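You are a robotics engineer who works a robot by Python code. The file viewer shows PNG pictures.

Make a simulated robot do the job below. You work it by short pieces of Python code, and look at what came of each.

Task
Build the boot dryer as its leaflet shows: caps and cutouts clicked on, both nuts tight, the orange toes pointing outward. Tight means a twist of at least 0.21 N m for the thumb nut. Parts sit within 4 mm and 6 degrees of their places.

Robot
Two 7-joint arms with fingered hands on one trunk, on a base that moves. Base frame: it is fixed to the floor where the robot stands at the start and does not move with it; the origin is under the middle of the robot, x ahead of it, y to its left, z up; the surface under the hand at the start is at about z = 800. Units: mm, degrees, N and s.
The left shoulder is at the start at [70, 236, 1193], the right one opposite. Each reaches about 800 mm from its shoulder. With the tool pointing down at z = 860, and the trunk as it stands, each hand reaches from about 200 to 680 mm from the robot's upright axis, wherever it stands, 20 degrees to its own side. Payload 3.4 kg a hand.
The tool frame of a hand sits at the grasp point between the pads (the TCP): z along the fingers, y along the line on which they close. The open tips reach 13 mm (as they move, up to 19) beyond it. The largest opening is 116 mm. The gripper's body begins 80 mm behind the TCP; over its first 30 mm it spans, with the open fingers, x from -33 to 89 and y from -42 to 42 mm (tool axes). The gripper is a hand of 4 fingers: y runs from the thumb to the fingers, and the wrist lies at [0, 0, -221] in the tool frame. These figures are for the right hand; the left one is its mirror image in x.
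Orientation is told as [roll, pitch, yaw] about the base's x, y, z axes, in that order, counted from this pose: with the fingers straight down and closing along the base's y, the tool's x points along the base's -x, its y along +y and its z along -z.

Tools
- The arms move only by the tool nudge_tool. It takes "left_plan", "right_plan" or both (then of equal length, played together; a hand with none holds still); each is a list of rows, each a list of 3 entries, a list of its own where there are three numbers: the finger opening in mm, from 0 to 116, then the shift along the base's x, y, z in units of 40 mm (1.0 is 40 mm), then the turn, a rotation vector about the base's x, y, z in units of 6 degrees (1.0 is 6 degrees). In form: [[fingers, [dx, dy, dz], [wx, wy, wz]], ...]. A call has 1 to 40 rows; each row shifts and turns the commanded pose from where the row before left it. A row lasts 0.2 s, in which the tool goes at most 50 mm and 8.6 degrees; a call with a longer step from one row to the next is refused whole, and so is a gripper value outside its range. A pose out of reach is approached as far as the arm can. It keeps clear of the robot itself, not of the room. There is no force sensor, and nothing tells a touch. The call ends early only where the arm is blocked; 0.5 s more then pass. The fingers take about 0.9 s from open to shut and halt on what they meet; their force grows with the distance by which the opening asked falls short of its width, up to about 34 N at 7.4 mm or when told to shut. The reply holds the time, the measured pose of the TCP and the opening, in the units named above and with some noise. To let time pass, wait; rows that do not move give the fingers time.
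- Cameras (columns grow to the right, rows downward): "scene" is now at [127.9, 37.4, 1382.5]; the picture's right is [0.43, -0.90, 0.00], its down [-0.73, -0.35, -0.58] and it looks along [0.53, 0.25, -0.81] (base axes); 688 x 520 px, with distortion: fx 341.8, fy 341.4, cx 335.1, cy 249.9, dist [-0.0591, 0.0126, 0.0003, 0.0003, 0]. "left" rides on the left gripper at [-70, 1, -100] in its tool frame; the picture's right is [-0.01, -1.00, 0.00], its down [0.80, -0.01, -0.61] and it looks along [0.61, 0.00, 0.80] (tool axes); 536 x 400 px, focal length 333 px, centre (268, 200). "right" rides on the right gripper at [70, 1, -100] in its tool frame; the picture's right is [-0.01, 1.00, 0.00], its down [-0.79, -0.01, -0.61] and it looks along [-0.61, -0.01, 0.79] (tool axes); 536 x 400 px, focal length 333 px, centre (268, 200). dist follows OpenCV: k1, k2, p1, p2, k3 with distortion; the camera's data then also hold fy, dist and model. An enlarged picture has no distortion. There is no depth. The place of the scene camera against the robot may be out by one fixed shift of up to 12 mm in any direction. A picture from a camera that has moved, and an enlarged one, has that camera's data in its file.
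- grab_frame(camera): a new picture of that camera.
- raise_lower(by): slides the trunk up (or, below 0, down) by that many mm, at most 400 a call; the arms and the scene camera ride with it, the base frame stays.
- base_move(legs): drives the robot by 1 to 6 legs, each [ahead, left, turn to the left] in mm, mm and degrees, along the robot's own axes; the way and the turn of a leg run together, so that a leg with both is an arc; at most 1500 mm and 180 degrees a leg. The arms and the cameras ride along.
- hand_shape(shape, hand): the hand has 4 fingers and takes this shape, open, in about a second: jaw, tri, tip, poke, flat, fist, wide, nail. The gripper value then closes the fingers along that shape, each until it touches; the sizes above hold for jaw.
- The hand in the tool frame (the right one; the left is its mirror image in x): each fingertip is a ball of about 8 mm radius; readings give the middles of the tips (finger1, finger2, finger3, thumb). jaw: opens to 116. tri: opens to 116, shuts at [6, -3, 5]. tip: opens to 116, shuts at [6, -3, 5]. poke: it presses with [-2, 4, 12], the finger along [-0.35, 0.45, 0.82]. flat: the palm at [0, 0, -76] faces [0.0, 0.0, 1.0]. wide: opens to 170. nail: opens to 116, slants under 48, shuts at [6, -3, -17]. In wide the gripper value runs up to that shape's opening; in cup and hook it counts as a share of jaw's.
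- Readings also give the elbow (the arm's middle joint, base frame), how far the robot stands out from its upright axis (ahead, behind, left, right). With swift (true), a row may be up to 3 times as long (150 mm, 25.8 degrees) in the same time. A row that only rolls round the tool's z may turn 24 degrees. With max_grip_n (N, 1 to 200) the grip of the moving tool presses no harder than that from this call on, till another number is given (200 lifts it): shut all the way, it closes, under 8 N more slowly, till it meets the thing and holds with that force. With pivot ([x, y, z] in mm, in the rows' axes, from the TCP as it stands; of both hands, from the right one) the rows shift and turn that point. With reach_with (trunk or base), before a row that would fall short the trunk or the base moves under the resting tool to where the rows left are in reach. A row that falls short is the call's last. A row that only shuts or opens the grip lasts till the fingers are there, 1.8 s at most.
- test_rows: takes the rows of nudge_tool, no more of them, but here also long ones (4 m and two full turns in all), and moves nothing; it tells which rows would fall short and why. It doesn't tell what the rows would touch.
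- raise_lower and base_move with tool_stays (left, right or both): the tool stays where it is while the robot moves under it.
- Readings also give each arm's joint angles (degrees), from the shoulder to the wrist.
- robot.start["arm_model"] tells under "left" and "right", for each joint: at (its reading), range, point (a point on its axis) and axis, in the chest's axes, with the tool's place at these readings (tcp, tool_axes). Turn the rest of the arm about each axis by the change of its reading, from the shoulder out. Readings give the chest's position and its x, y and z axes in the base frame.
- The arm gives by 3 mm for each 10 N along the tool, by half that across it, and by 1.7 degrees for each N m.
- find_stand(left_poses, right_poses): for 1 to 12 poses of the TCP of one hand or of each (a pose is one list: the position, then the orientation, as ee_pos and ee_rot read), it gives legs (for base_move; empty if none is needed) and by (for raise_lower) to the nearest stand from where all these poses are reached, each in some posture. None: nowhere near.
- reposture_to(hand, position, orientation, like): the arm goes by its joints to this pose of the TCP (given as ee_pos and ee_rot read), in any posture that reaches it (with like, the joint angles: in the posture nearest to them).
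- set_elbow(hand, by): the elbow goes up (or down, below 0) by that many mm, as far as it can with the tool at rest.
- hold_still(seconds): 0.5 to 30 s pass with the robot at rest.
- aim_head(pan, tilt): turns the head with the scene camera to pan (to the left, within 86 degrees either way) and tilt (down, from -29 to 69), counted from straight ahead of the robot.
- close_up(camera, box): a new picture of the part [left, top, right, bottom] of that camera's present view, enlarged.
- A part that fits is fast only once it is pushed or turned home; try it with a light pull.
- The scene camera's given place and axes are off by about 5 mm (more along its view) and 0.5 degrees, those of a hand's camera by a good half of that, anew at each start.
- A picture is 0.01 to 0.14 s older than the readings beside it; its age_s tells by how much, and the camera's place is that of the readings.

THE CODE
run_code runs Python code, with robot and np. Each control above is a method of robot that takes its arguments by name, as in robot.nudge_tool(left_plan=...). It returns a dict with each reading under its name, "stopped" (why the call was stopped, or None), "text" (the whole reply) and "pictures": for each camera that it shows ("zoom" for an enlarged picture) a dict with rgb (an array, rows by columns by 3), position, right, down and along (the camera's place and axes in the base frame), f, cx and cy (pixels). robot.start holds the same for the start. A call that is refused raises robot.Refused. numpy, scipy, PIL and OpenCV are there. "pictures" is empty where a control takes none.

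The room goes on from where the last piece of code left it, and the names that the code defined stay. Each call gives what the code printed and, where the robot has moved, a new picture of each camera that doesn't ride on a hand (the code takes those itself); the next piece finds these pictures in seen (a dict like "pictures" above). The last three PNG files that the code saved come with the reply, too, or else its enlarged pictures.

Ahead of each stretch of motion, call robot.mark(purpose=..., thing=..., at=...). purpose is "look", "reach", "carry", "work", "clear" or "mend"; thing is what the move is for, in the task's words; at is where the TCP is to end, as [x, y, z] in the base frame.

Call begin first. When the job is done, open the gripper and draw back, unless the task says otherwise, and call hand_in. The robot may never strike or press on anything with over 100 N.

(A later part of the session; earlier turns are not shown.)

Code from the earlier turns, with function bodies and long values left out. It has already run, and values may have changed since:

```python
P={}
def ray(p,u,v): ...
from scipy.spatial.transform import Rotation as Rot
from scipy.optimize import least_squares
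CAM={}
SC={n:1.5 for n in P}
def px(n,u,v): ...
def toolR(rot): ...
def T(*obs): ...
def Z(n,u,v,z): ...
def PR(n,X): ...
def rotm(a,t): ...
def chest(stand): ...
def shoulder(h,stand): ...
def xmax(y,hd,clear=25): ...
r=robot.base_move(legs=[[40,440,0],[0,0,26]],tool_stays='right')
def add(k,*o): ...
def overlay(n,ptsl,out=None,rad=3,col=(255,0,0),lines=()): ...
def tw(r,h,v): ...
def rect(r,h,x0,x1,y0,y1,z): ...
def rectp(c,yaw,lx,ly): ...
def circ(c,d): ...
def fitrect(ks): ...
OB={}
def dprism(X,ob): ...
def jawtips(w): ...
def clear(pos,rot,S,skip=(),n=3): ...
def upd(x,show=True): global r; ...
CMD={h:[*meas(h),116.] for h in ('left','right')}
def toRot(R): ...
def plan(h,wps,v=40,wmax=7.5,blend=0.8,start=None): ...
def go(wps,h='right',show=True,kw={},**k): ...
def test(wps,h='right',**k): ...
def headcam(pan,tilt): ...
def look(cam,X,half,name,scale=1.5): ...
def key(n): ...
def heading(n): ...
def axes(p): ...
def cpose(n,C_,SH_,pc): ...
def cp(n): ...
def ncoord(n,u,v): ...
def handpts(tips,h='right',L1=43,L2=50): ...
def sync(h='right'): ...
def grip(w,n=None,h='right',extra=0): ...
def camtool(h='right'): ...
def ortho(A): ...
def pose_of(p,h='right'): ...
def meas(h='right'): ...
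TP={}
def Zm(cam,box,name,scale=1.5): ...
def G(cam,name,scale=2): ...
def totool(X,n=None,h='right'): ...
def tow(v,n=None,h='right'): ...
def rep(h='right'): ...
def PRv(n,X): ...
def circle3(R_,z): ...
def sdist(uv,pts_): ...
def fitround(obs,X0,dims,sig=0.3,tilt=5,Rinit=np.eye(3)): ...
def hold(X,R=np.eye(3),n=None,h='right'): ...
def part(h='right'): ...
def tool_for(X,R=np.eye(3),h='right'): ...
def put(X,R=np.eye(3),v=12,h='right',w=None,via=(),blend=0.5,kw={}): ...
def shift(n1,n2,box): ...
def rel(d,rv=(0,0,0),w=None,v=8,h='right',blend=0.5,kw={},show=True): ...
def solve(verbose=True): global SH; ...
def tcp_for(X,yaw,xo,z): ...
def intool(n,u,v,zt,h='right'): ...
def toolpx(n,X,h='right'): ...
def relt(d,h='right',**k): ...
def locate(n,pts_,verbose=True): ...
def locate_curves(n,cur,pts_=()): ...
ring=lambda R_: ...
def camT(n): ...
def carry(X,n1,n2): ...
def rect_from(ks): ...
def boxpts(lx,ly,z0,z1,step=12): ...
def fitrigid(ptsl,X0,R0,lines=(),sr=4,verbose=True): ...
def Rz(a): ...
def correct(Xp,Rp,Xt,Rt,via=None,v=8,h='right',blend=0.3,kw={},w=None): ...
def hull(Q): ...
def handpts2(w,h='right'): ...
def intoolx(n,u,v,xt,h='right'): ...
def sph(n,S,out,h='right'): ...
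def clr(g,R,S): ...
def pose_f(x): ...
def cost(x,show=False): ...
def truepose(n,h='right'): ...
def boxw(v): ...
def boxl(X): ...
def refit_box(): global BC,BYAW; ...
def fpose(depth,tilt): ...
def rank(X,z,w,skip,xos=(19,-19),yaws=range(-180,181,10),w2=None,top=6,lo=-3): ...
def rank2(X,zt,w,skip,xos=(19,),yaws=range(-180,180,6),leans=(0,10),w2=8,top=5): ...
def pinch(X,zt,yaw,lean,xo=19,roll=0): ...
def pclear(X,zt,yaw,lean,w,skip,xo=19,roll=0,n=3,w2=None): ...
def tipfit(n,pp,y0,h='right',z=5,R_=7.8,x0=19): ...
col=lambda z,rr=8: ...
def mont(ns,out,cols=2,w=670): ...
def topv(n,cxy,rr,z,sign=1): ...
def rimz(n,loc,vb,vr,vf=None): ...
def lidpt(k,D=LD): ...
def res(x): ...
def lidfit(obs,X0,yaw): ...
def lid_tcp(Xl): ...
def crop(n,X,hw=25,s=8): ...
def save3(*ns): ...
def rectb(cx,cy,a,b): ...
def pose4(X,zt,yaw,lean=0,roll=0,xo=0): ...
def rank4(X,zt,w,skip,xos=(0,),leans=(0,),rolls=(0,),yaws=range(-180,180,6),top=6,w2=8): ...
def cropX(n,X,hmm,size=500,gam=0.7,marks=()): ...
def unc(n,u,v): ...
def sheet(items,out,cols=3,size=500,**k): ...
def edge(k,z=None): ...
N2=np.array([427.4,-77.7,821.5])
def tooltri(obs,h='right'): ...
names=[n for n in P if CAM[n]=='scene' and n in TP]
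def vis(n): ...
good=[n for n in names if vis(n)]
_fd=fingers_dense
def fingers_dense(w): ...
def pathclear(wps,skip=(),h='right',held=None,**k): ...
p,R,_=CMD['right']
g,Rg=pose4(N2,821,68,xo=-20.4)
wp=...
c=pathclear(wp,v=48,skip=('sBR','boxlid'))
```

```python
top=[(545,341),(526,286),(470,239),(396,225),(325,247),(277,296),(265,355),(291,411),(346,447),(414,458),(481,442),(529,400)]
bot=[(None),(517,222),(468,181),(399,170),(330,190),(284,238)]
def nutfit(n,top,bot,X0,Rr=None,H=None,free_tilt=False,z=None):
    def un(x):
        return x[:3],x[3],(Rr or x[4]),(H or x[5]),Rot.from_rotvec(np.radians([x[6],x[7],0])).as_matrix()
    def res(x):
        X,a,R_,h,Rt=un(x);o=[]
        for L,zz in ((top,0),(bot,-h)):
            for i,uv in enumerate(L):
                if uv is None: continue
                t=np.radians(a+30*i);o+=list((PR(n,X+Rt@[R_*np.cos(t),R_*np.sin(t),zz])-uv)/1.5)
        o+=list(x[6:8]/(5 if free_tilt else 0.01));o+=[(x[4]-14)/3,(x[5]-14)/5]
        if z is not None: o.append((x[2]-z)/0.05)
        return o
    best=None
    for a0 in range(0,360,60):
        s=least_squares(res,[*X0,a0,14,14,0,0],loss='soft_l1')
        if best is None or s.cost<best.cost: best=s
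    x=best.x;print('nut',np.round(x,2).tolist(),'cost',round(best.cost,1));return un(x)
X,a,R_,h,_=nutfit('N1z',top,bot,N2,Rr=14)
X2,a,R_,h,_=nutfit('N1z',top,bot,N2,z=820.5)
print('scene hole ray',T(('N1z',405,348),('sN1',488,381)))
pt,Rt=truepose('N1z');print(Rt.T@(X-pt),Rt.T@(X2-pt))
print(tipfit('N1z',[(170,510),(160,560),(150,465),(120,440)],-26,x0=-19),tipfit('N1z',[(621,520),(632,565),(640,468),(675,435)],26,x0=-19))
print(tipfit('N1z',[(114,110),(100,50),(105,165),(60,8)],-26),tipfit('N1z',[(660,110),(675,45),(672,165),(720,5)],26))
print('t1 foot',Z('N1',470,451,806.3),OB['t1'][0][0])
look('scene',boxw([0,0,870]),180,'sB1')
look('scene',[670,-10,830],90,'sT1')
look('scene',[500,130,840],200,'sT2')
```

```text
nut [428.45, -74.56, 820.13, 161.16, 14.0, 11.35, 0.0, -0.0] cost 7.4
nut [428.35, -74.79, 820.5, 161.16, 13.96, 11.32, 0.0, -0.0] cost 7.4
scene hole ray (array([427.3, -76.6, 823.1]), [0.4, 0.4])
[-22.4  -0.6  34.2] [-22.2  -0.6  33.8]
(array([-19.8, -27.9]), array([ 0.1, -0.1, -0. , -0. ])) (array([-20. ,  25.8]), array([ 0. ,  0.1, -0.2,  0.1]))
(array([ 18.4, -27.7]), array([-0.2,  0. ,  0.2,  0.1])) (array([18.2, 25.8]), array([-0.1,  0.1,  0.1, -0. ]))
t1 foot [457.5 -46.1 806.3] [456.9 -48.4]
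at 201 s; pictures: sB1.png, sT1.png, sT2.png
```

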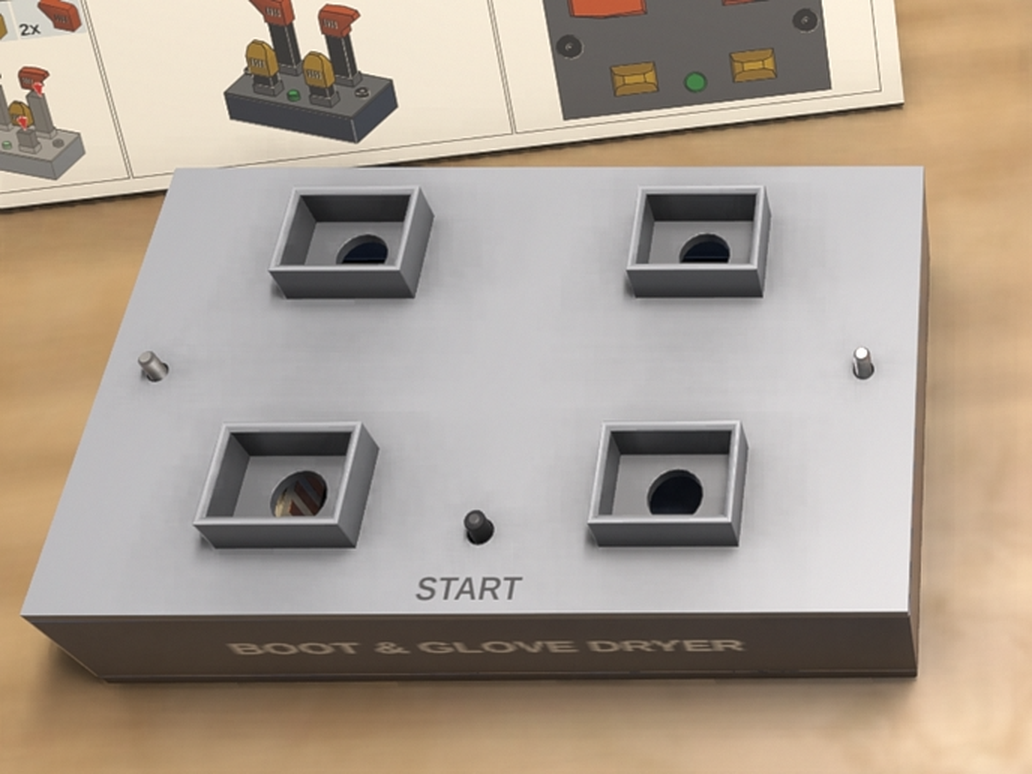

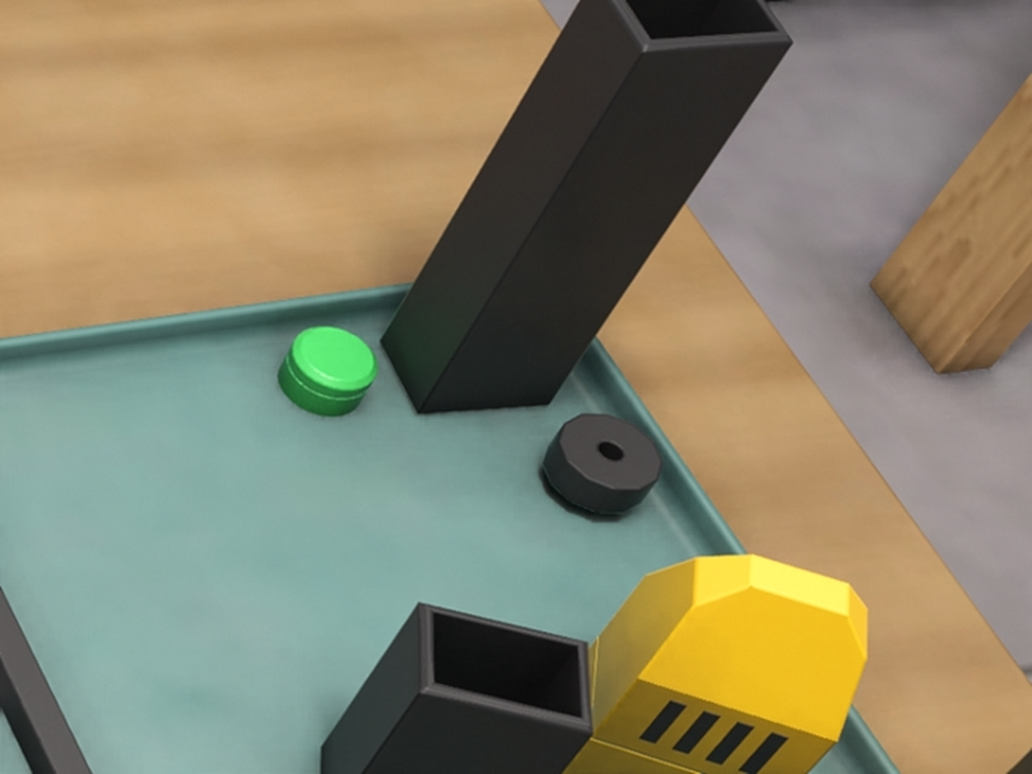

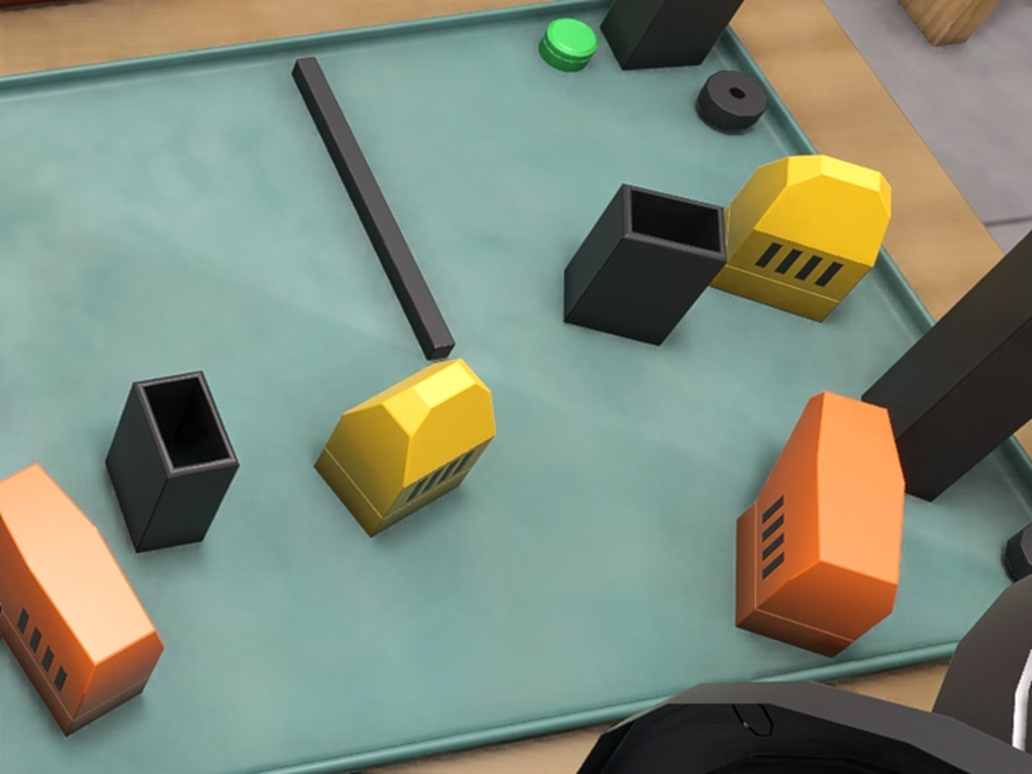

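```python
A=Rz(7.85)
for nm,uv,zs in (('front outer sil',(690,250),(810,812,814)),('front inner foot',(650,295),(806.3,)),('front highlight',(700,335),(812,814)),('right inner sil',(370,168),(810,812,814)),('right outer foot',(300,117),(800,803)),('right highlight',(225,215),(812,814)),('right inner foot',(60,335),(806.3,812,814))):
    print(nm,[(z,np.round(A.T@(Z('N1z',*uv,z)-X),1)[:2].tolist()) for z in zs])
Zm('right',[330,100,460,200],'N1w',1.2)
Zm('right',[60,150,220,270],'N1v',1.2)
```

```text
front outer sil [(810, [-28.0, 10.0]), (812, [-28.2, 8.8]), (814, [-28.5, 7.5])]
front inner foot [(806.3, [-21.4, 15.2])]
front highlight [(812, [-24.9, 18.8]), (814, [-25.2, 17.4])]
right inner sil [(810, [-4.4, -14.5]), (812, [-5.0, -15.4]), (814, [-5.5, -16.3])]
right outer foot [(800, [1.9, -18.9]), (803, [0.9, -20.0])]
right highlight [(812, [10.3, -18.2]), (814, [9.5, -19.0])]
right inner foot [(806.3, [36.7, -12.4]), (812, [33.5, -14.9]), (814, [32.3, -15.8])]
at 201 s; pictures: N1w.png, N1v.png
```

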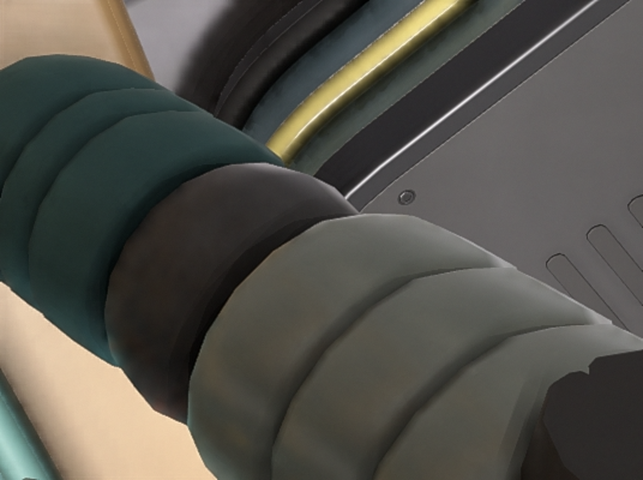

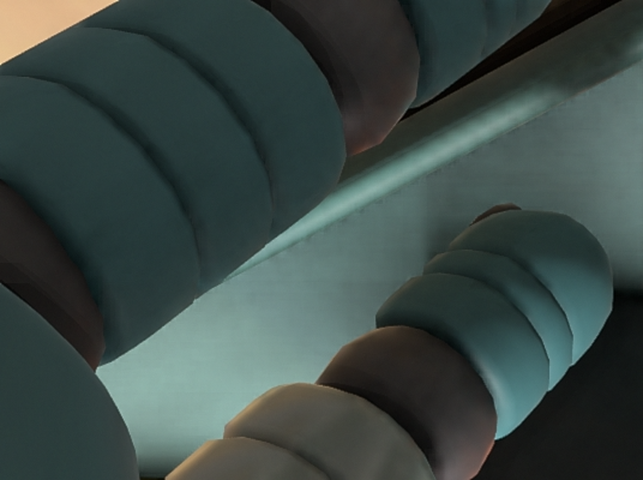

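```python
p,R,_=CMD['right'];d=R@np.array([-2.5,0.4,29.4])
go([(p+d*[1,1,0.45],None,34,12),(p+d,None,None,7)],blend=0.4)
look('right',X+[0,0,-3],35,'N2z')
n='N2z';pt,Rt=truepose(n)
overlay(n,[pt+Rt@[-19.9,-1,4.7]],out='ov',lines=[X+circle3(14,0)])
```

```text
t 203.0 right [420.2 -92.9 829.7] [0.03, 0.09, 68.19] w 34.5 q [103, 125, -136, 84, 85, -55, -169] stopped None ["right joints allow a turn about the tool's z of: [350.0, 0.0]"]
  err [-0.1  1.2  3.6] rows 6
at 203 s; pictures: scene, N2z.png, ov.png
```

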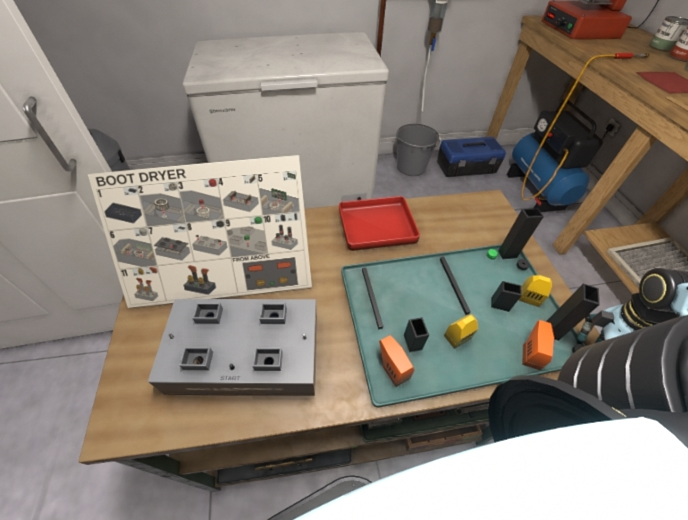

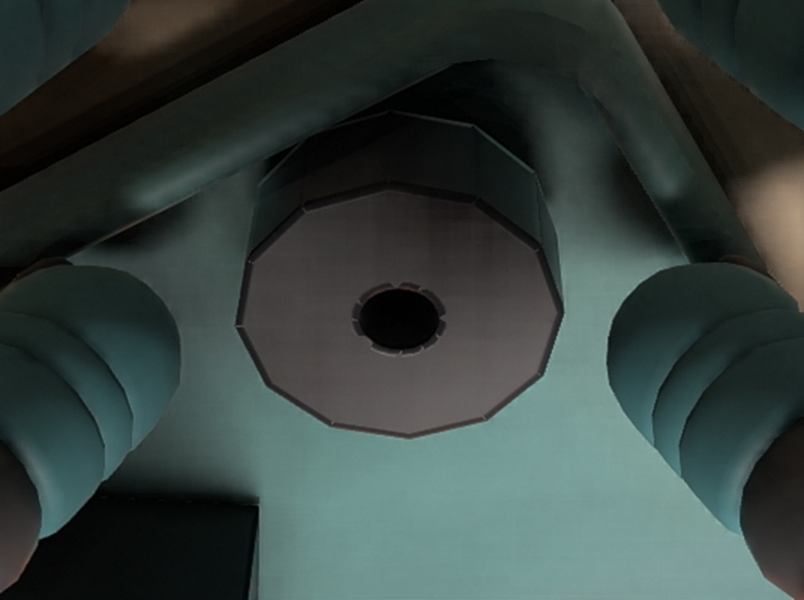

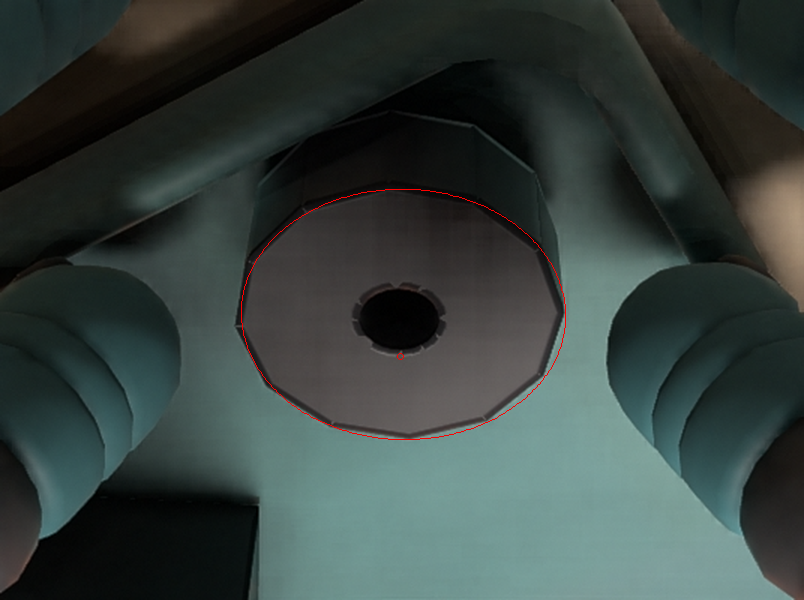

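```python
top=[(564,311),(542,247),(476,198),(388,183),(302,208),(247,261),(236,326),(266,386),(331,427),(410,438),(488,420),(544,375)]
bot=[(None),(536,174),(474,124),(391,111),(310,137),(259,185)]
Xn,a,R_,h,_=nutfit('N2z',top,bot,N2,Rr=14)
pt,Rt=truepose('N2z');print(Rt.T@(Xn-pt));print(r['right_fingertips'],r['right_elbow'],r['chest position'])
G('right','N2')
look('scene',[440,-70,900],110,'sN2')
```

```text
nut [427.99, -76.46, 822.04, 161.09, 14.0, 10.72, -0.0, 0.0] cost 5.1
[-18.2  -1.1   7.6]
[[19.0, 26.0, 5.0], [-18.8, 25.0, 3.6], [-19.3, -26.1, 4.1], [18.1, -24.9, 4.4]] [184.0, -18.0, 1224.2] [39.3, 436.2, 1277.4]
at 203 s; pictures: N2.png, sN2.png
```

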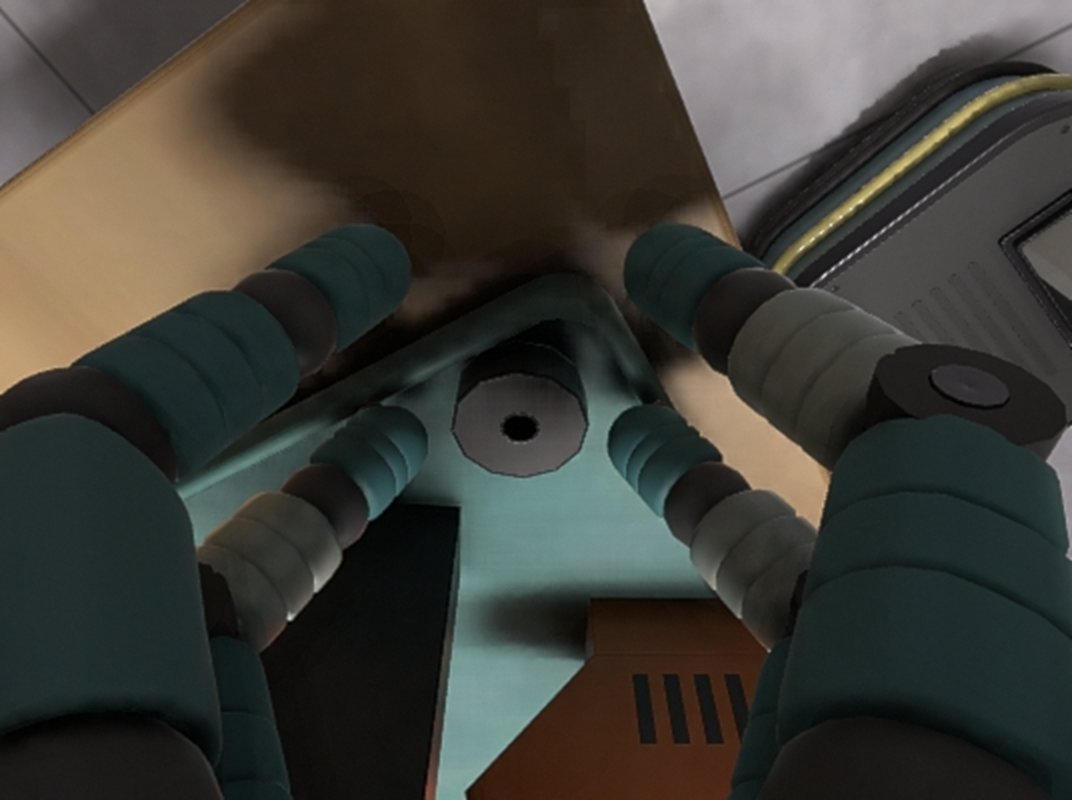

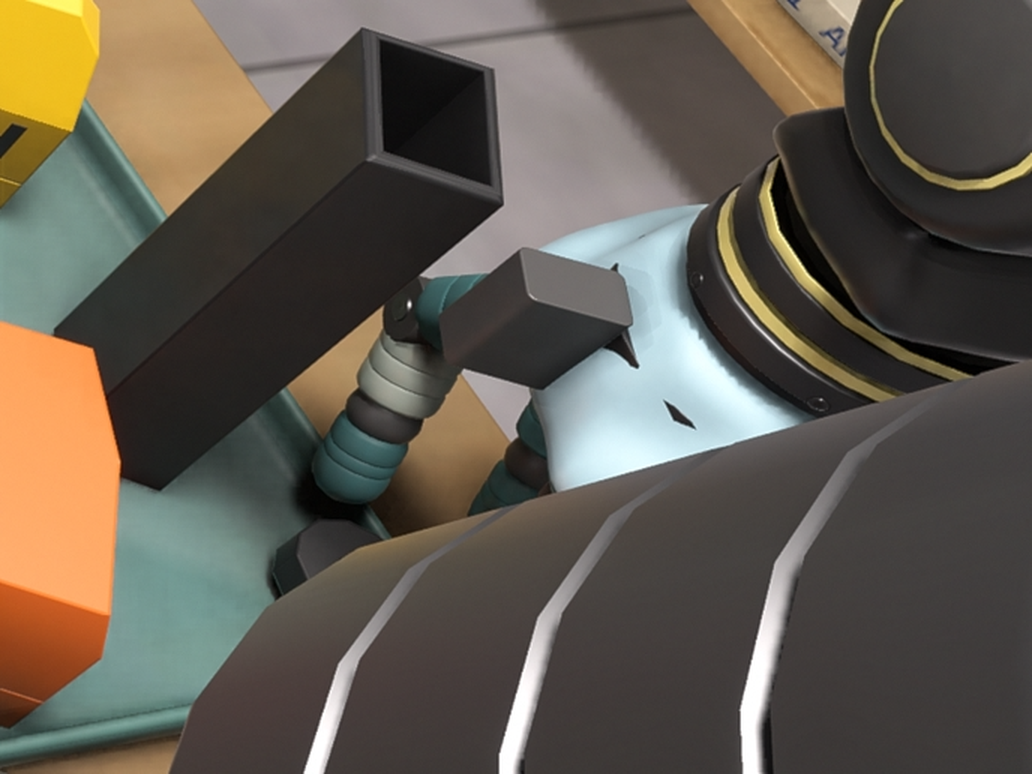

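```python
p,R,_=CMD['right']
go([(p+R@[0.8,0,0]+[0,0,1.5],None,8,2)],blend=0,kw={'max_grip_n':7},show=False)
grip(8,7)
look('right',Xn+[0,0,-3],35,'N3z')
rel(A@[3.6,2.6,0]+[0,0,-3.5],v=2,blend=0.3)
print(r['right_fingertips'])
look('right',Xn+[0,0,-3],35,'N4z')
```

```text
t 209.1 right [420.9 -94.  827.7] [0.13, 0.11, 68.17] w 15.2 q [103, 125, -135, 84, 85, -55, -169] stopped None ["right joints allow a turn about the tool's z of: [350.0, 0.0]"]
  tips [[18.9, 8.8, 2.0], [-18.9, 19.9, 4.5], [-19.2, -17.7, 4.2], [18.6, -9.9, 2.9]]
t 211.8 right [422.9 -92.  826.3] [0.1, 0.07, 68.17] w 16.6 q [104, 124, -136, 84, 85, -55, -169] stopped None ["right joints allow a turn about the tool's z of: [350.0, 0.0]"]
  err [-0.3 -0.2  2.2] rows 5
[[19.3, 7.3, 1.3], [-18.9, 19.9, 4.5], [-18.2, -17.1, 2.9], [18.0, -9.4, 2.0]]
at 213 s; pictures: scene, N3z.png, N4z.png
```

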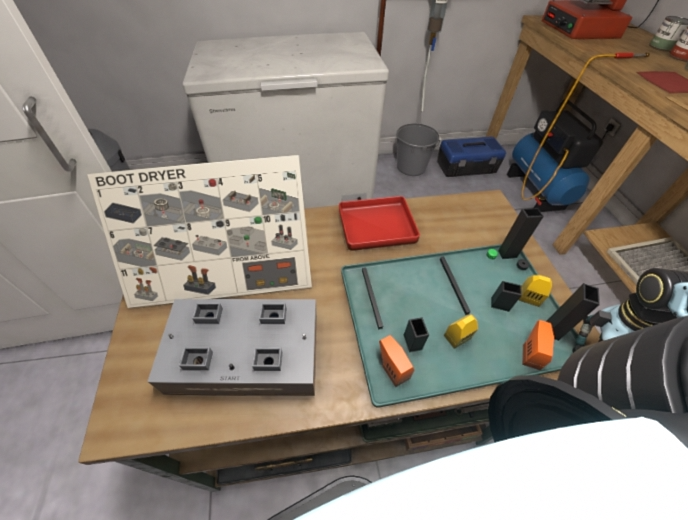

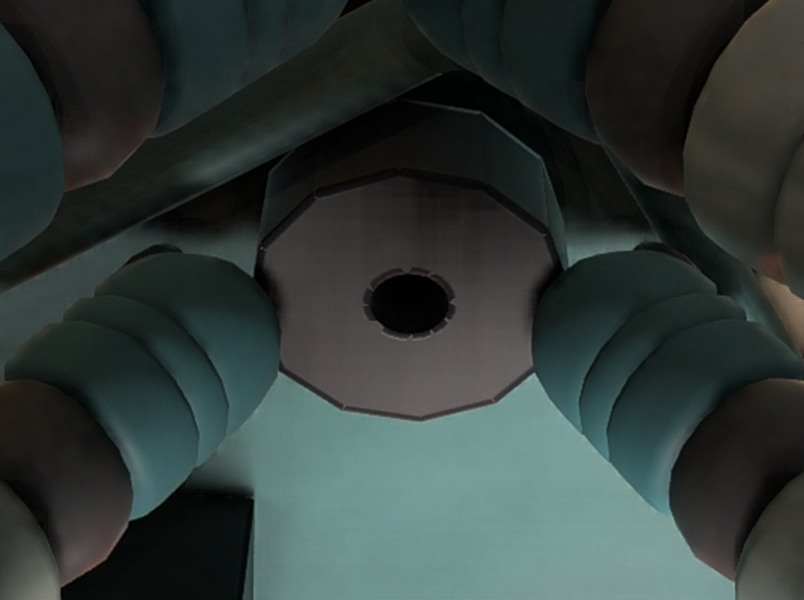

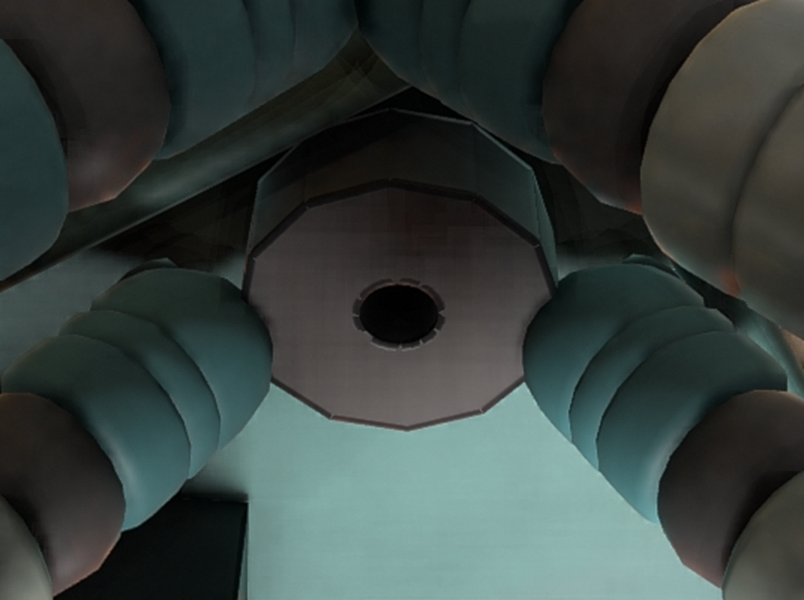

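```python
top=[None,(539,244),(473,195),(390,179),(306,205),(249,257),None,None,(332,419),(408,430),(484,413),None]
bot=[(None),(534,170),(471,122),(392,109),(312,135),(259,183)]
Xn,a,R_,h,_=nutfit('N4z',top,bot,N2,Rr=14)
pt,Rt=truepose('N4z');print(Rt.T@(Xn-pt))
robot.mark(purpose='carry',thing='thumb nut',at=boxw([0,-126,900]).tolist())
p=CMD['right'][0].copy()
go([(p+[0,0,8],None,None,4),(p+[-2,-2,26],None,None,9)],blend=0.3)
print(r['right_fingertips'])
pt,Rt=meas('right')
look('right',pt+Rt@[-19,-1,10],35,'N5z')
```

```text
nut [427.98, -76.82, 821.39, 161.14, 14.0, 10.83, -0.0, 0.0] cost 8.5
[-15.9   1.    4.9]
t 214.7 right [421.5 -93.9 848. ] [0.09, 0.27, 68.14] w 10.2 q [101, 126, -130, 87, 84, -58, -168] stopped None ["right joints allow a turn about the tool's z of: [350.0, 0.0]"]
  err [ 0.3 -0.1 -2.1] rows 6
[[18.9, 5.6, 2.5], [-18.6, 14.4, 4.1], [-18.6, -15.6, 3.9], [18.4, -6.6, 3.4]]
at 215 s; pictures: scene, N5z.png
```

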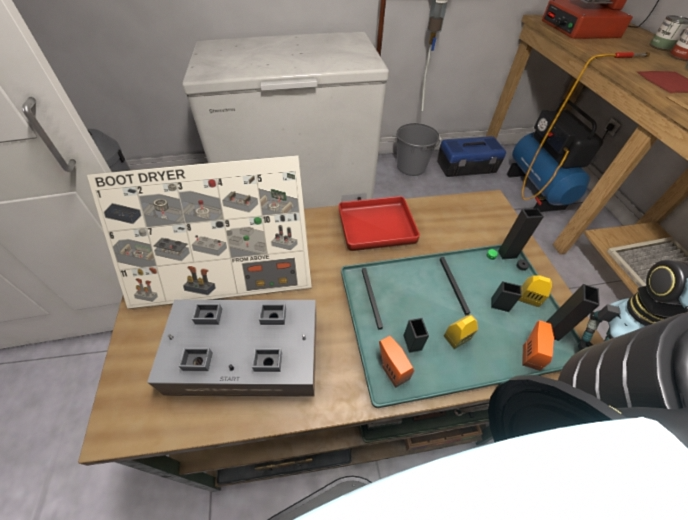

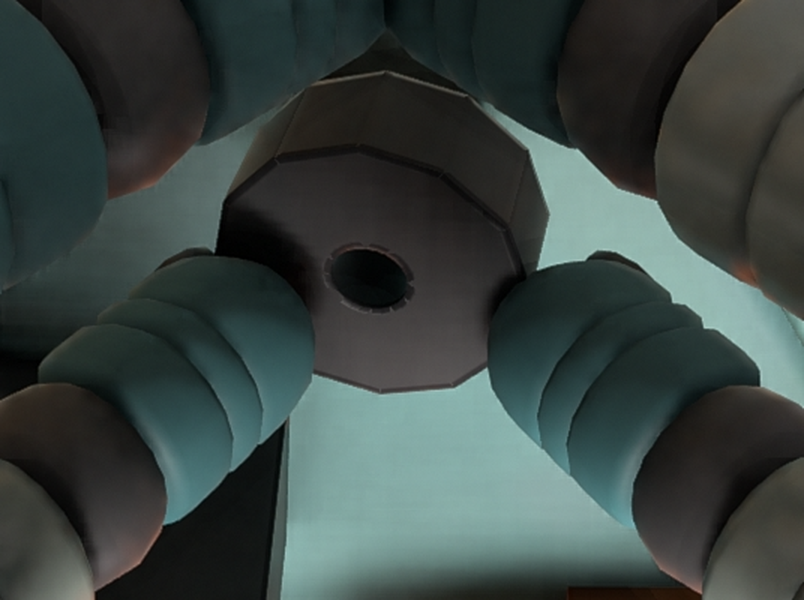

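```python
look('right',pt+Rt@[-19,-1,15],45,'N6z');print(np.round(P['N6z']['position'],1))
```

```text
[ 395.4 -157.9  948.5]
at 215 s; pictures: N6z.png
```

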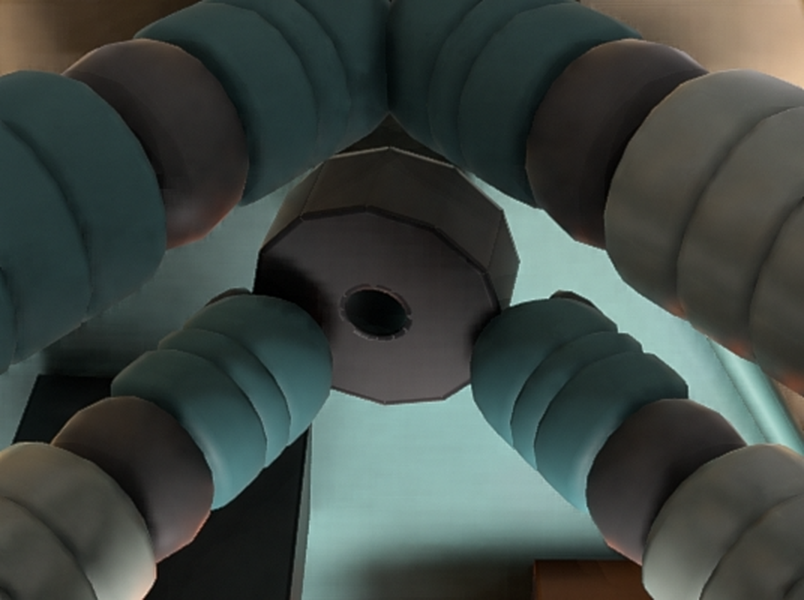

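```python
top=[(524,277),(505,222),(442,169),(358,144),(276,155),(222,205),None,None,(313,373),(380,393),(455,385),None]
bot=[(549,213),(527,150),(468,94),(386,71),(309,87)]
Xt,a,R_,h,Rtl=nutfit('N5z',top,bot,pt+Rt@[-17,-1,10],Rr=14,H=11,free_tilt=True)
print('in tool',Rt.T@(Xt-pt),'lowest',(np.vstack([circle3(14,-11),circle3(7,-14)])@Rtl.T+Xt)[:,2].min(),'centre',Xt+Rtl@[0,0,-7])
N0=np.array([428.0,-76.6,0])
def trayrect(x0,x1,y0,y1): return np.array([(N0+A@[x,y,0])[:2] for x,y in ((x0,y1),(x0,y0),(x1,y0),(x1,y1))])
OB['rimF']=(trayrect(-27.6,-21.4,-21,460),800,817.5);OB['rimR']=(trayrect(-27.6,305,-21,-14.8),800,817.5)
OB.pop('nut2',None)
def tips_open_closed(w,far=True):
    S=fingers_dense(w);S2=fingers_dense(-4);keep=(S2[:,0]>5) if far else (S2[:,0]<-5)
    S3=fingers_dense(w/2);k3=(S3[:,0]>5) if far else (S3[:,0]<-5)
    return np.vstack([S,S2[keep],S3[k3]])
S=tips_open_closed(35);o=[]
for dx in (-4,-2,0):
  for dy in (18,20,23,26):
    for yaw in (-4,2,8,14,20,26):
      for lean in (0,-4,-8):
        g,Rg=pose4(N0+A@[dx,dy,0],816.5,yaw,lean,xo=-19.9);W=g+S[:,:3]@Rg.T
        c=sorted([(round(float((dprism(W,OB[k])-S[:,3]).min()),1),k) for k in ('t1','o2','rimF','rimR')]+[(round(float((W[:,2]-S[:,3]).min()-800),1),'table')])[:4];o.append((c[0][0],dx,dy,yaw,lean,c))
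for b in sorted(o,reverse=True)[:6]: print(b)
```

```text
nut [431.13, -79.87, 837.64, 160.9, 14.0, 14.0, 2.72, 11.07] cost 24.7
in tool [-16.6  -3.7  10.2] lowest 822.5355959690845 centre [429.8 -79.5 830.8]
(5.0, -2, 26, 8, -4, [(5.0, 'rimR'), (5.1, 'rimF'), (5.3, 'table'), (5.8, 'o2')])
(5.0, -4, 26, 8, -4, [(5.0, 'rimR'), (5.3, 'table'), (6.8, 'o2'), (7.1, 'rimF')])
(4.2, -4, 26, 14, -4, [(4.2, 'rimF'), (5.0, 'rimR'), (5.3, 'table'), (9.8, 'o2')])
(4.2, -4, 26, 2, -4, [(4.2, 'o2'), (4.3, 'rimF'), (5.2, 'rimR'), (5.3, 'table')])
(3.5, -4, 26, 14, 0, [(3.5, 't1'), (4.2, 'rimF'), (5.1, 'rimR'), (7.9, 'o2')])
(3.4, -4, 26, 8, 0, [(3.4, 't1'), (5.0, 'rimR'), (5.2, 'o2'), (7.2, 'rimF')])
at 215 s; pictures: none, as the robot has not moved
```

```python
p,R,_=CMD['right'];pm,Rm=meas('right')
cn=Xt+Rtl@[0,0,-7];off=R.T@(cn-pm);bias=p-pm
def at(c,yaw,lean=0):
    Rg=toolR([0,0,yaw])@rotm([0,1,0],np.radians(lean));return np.array(c)-Rg@off+bias,Rg
c1=N0+A@[-1,25,0];c1[2]=cn[2]-16.3
w1=at(cn+(c1-cn)*[0.5,0.5,0.2],55);w2=at(c1,38)
g3,R3=pose4(c1,828.5,10,-4,xo=-19.9)
wp=[(w1[0],w1[1],None,12),(w2[0],w2[1],None,12)]
print(pathclear(wp,blend=0.3,wmax=8),len(plan('right',wp,blend=0.3,wmax=8)[0]))
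wp3=[(w2[0]+[0,0,1],None,30,1),(g3+bias,R3,35,10)]
c=pathclear(wp+wp3,blend=0.3,wmax=8);print(c)
if [x for x in c if x[1] in ('t1','o2')][0][0]>3:
    robot.mark(purpose='mend',thing='thumb nut',at=w2[0].tolist())
    go(wp,blend=0.3,wmax=8);print(r['right_fingertips'])
    look('right',c1,45,'N7z')
```

```text
[(3.3, 'rimF', 4), (8.0, 't1', 1), (8.9, 'rimR', 3)] 5
[(3.5, 'rimF', 6), (5.1, 'rimR', 5), (5.2, 't1', 7), (8.8, 'o2', 9)]
t 216.4 right [408.  -60.8 832.3] [0.02, 0.61, 38.33] w 10.2 q [101, 129, -133, 95, 78, -56, -131] stopped None ["right joints allow a turn about the tool's z of: [310.0, -40.0]"]
  err [-1.  -0.6 -1.5] rows 5
[[18.9, 5.6, 2.5], [-18.6, 14.4, 4.1], [-18.6, -15.6, 3.9], [18.4, -6.6, 3.4]]
at 216 s; pictures: scene, N7z.png
```

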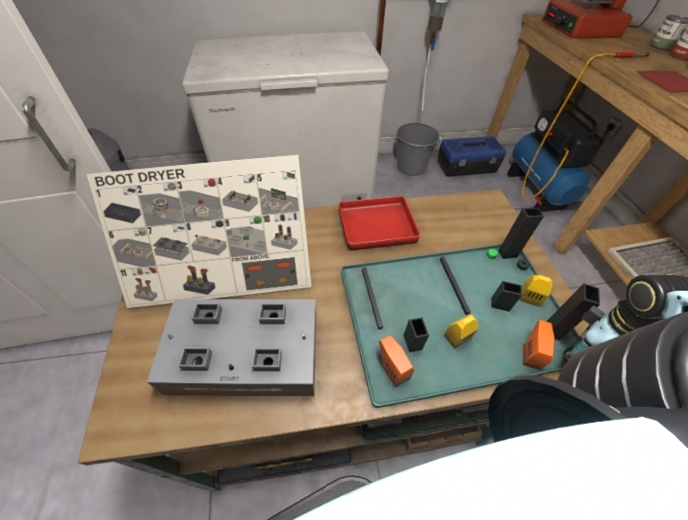

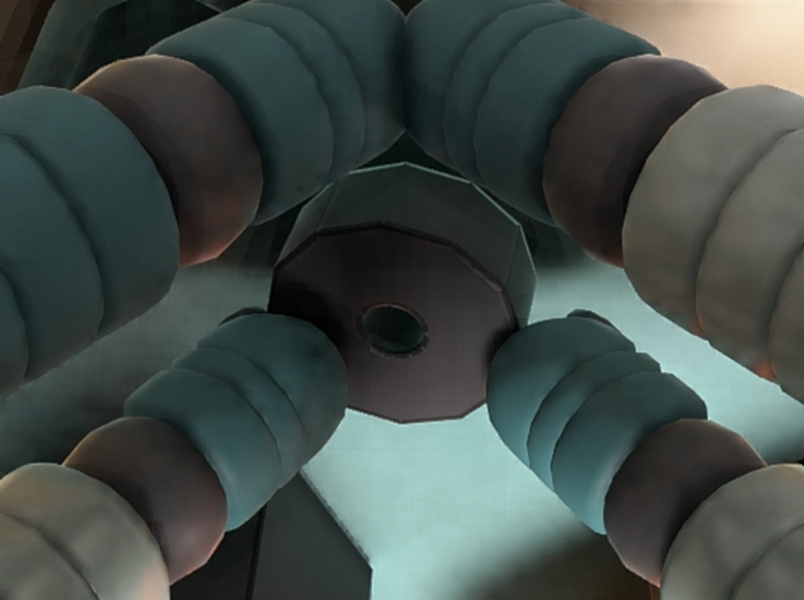

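```python
go([(w2[0]+[0,0,0],None,32,1),(g3+bias+[0,0,1],R3,35,10)],blend=0.3,wmax=8,kw={'max_grip_n':200})
print(r['right_fingertips'])
look('right',c1,40,'N8z');G('right','N8')
```

```text
t 218.5 right [404.5 -55.6 833.2] [0.16, -3.41, 10.26] w 33.9 q [103, 134, -133, 97, 76, -55, -106] stopped None ["right joints allow a turn about the tool's z of: [280.0, -70.0]"]
  err [ 1.1 -0.2 -1.5] rows 6
[[19.1, 24.8, 4.6], [-19.4, 24.7, 5.2], [-19.1, -25.1, 5.6], [17.8, -25.3, 4.9]]
at 219 s; pictures: scene, N8z.png, N8.png
```

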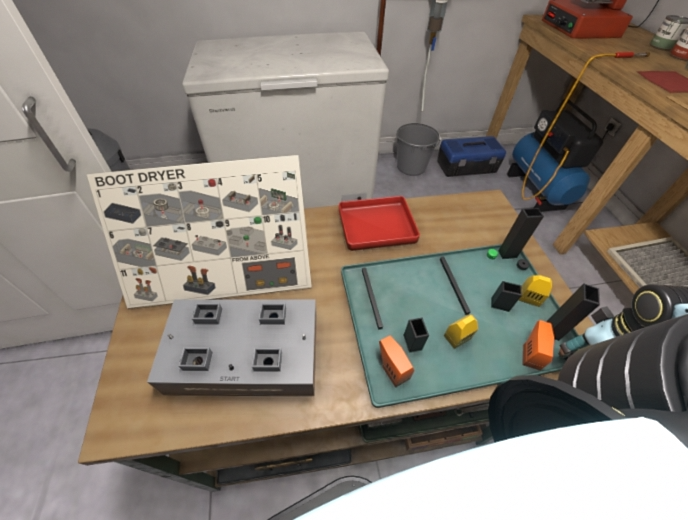

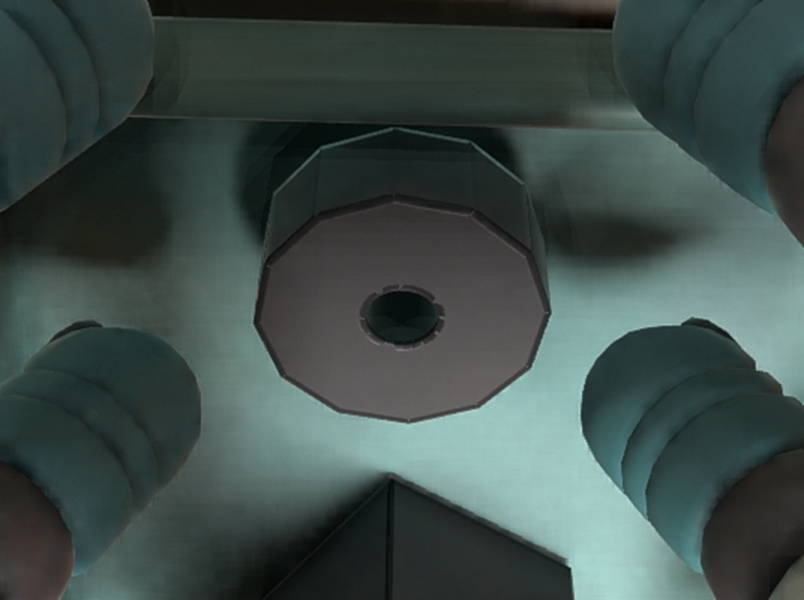

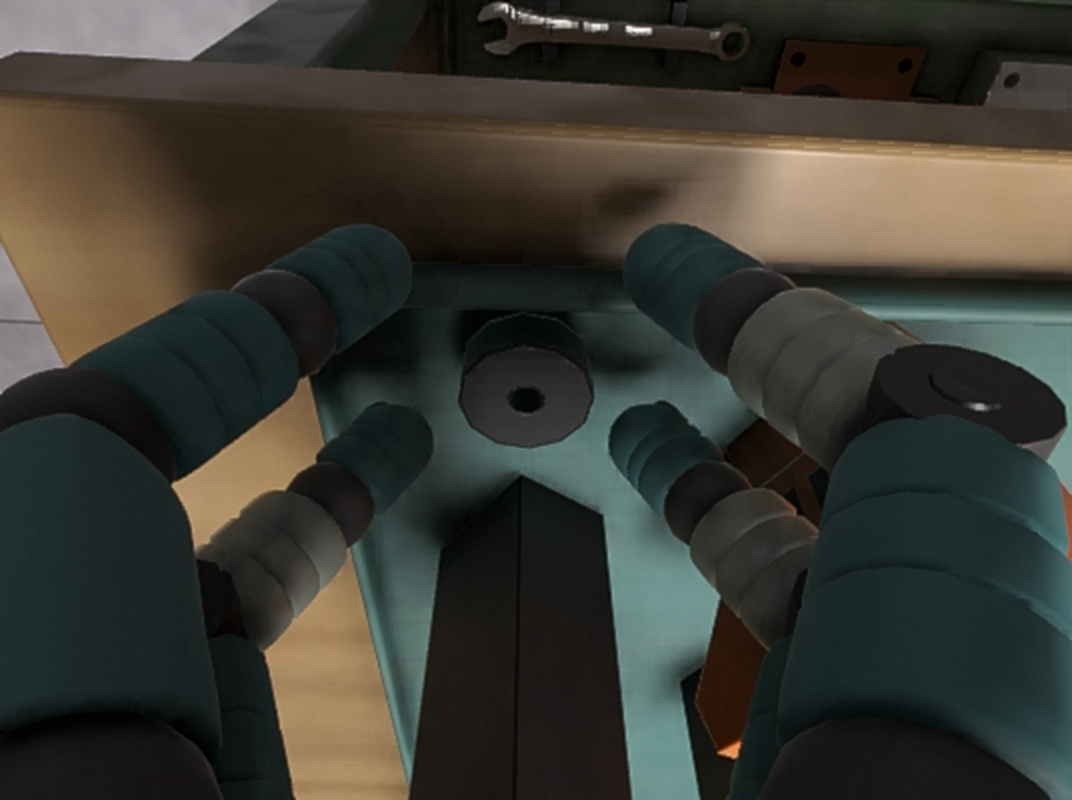

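```python
top=[(550,313),(531,252),(474,210),(394,195),(315,214),(264,261),(254,323),(281,378),(337,413),(409,422),(480,407),(532,370)]
bot=[None,(525,185),(471,141),(395,128),(320,147),(273,195)]
Xn,a,R_,h,_=nutfit('N8z',top,bot,c1+[0,0,7],Rr=14)
pt,Rt=truepose('N8z');print(Rt.T@(Xn-pt),A.T@(Xn-N0))
print('t1 foot',A.T@(Z('N8z',391,476,Xn[2]-14)-Xn),'front rim inner',[A.T@(Z('N8z',400,122,z)-Xn) for z in (812,814,816)],'right rim foot',A.T@(Z('N8',368,620,Xn[2]-14)-Xn))
print(tipfit('N8z',[(202,410),(192,368),(194,450),(160,338)],-26,x0=-19),tipfit('N8z',[(581,410),(592,368),(590,450),(625,338)],26,x0=-19))
g4,R4=pose4(Xn,Xn[2]-5,10,-3.4,xo=-19.9)
S=tips_open_closed(34);W=g4+S[:,:3]@R4.T
print(sorted([(round(float((dprism(W,OB[k])-S[:,3]).min()),1),k) for k in ('t1','o2','rimF','rimR')]),g4-pt)
```

```text
nut [419.06, -52.79, 822.38, 102.51, 14.0, 10.63, 0.0, -0.0] cost 6.7
[-14.2   0.1  11.7] [ -5.6  24.8 822.4]
t1 foot [ 36.6  -0.3 -14. ] front rim inner [array([-14.8,  -0.7, -10.4]), array([-16.1,  -0.7,  -8.4]), array([-17.4,  -0.7,  -6.4])] right rim foot [106.7 -47.9 -14. ]
(array([-19.9, -26.1]), array([-0.1,  0.1,  0.1, -0. ])) (array([-20.2,  24.4]), array([-0. ,  0.1, -0. , -0. ]))
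[(4.7, 'rimR'), (5.8, 'rimF'), (9.5, 'o2'), (11.0, 't1')] [ -5.3  -0.7 -12.5]
at 219 s; pictures: none, as the robot has not moved
```

```python
p,R,_=CMD['right'];d=g4-pt+R@[0,0.9,0]
go([(p+d*[1,1,0.3],None,None,6),(p+d,None,None,6)],blend=0.3)
look('right',Xn+[0,0,-3],35,'N9z')
grip(8,14)
look('right',Xn+[0,0,-3],35,'N10z')
p=CMD['right'][0].copy()
robot.mark(purpose='carry',thing='thumb nut',at=boxw([0,-126,900]).tolist())
go([(p+[0,0,8],None,None,6),(p+[-2,0,30],None,None,14)],blend=0.3)
print(r['right_fingertips'])
pt,Rt=meas('right');look('right',pt+Rt@[-20,-1,3],35,'N11z')
```

```text
t 220.0 right [399.9 -55.7 822.4] [0.29, -3.45, 10.33] w 33.9 q [100, 132, -135, 97, 78, -51, -105] stopped None ["right joints allow a turn about the tool's z of: [280.0, -70.0]"]
  err [ 1.9 -0.4  0.2] rows 4
t 225.1 right [399.6 -55.6 822. ] [0.28, -3.45, 10.31] w 19.4 q [100, 132, -135, 97, 78, -51, -105] stopped None ["right joints allow a turn about the tool's z of: [280.0, -70.0]"]
  tips [[19.2, 4.2, -1.6], [-19.2, 17.5, 3.0], [-18.8, -19.1, 4.8], [19.4, -9.2, 0.3]]
t 227.8 right [398.1 -55.8 850. ] [0.18, -3.39, 10.29] w 19.4 q [94, 133, -129, 100, 81, -52, -104] stopped None ["right joints allow a turn about the tool's z of: [280.0, -60.0]"]
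  err [ 2.1 -0.6 -2.1] rows 5
[[19.2, 4.2, -1.6], [-19.2, 17.5, 3.0], [-18.8, -19.1, 4.8], [19.4, -9.2, 0.3]]
at 229 s; pictures: scene, N9z.png, N10z.png, N11z.png
```

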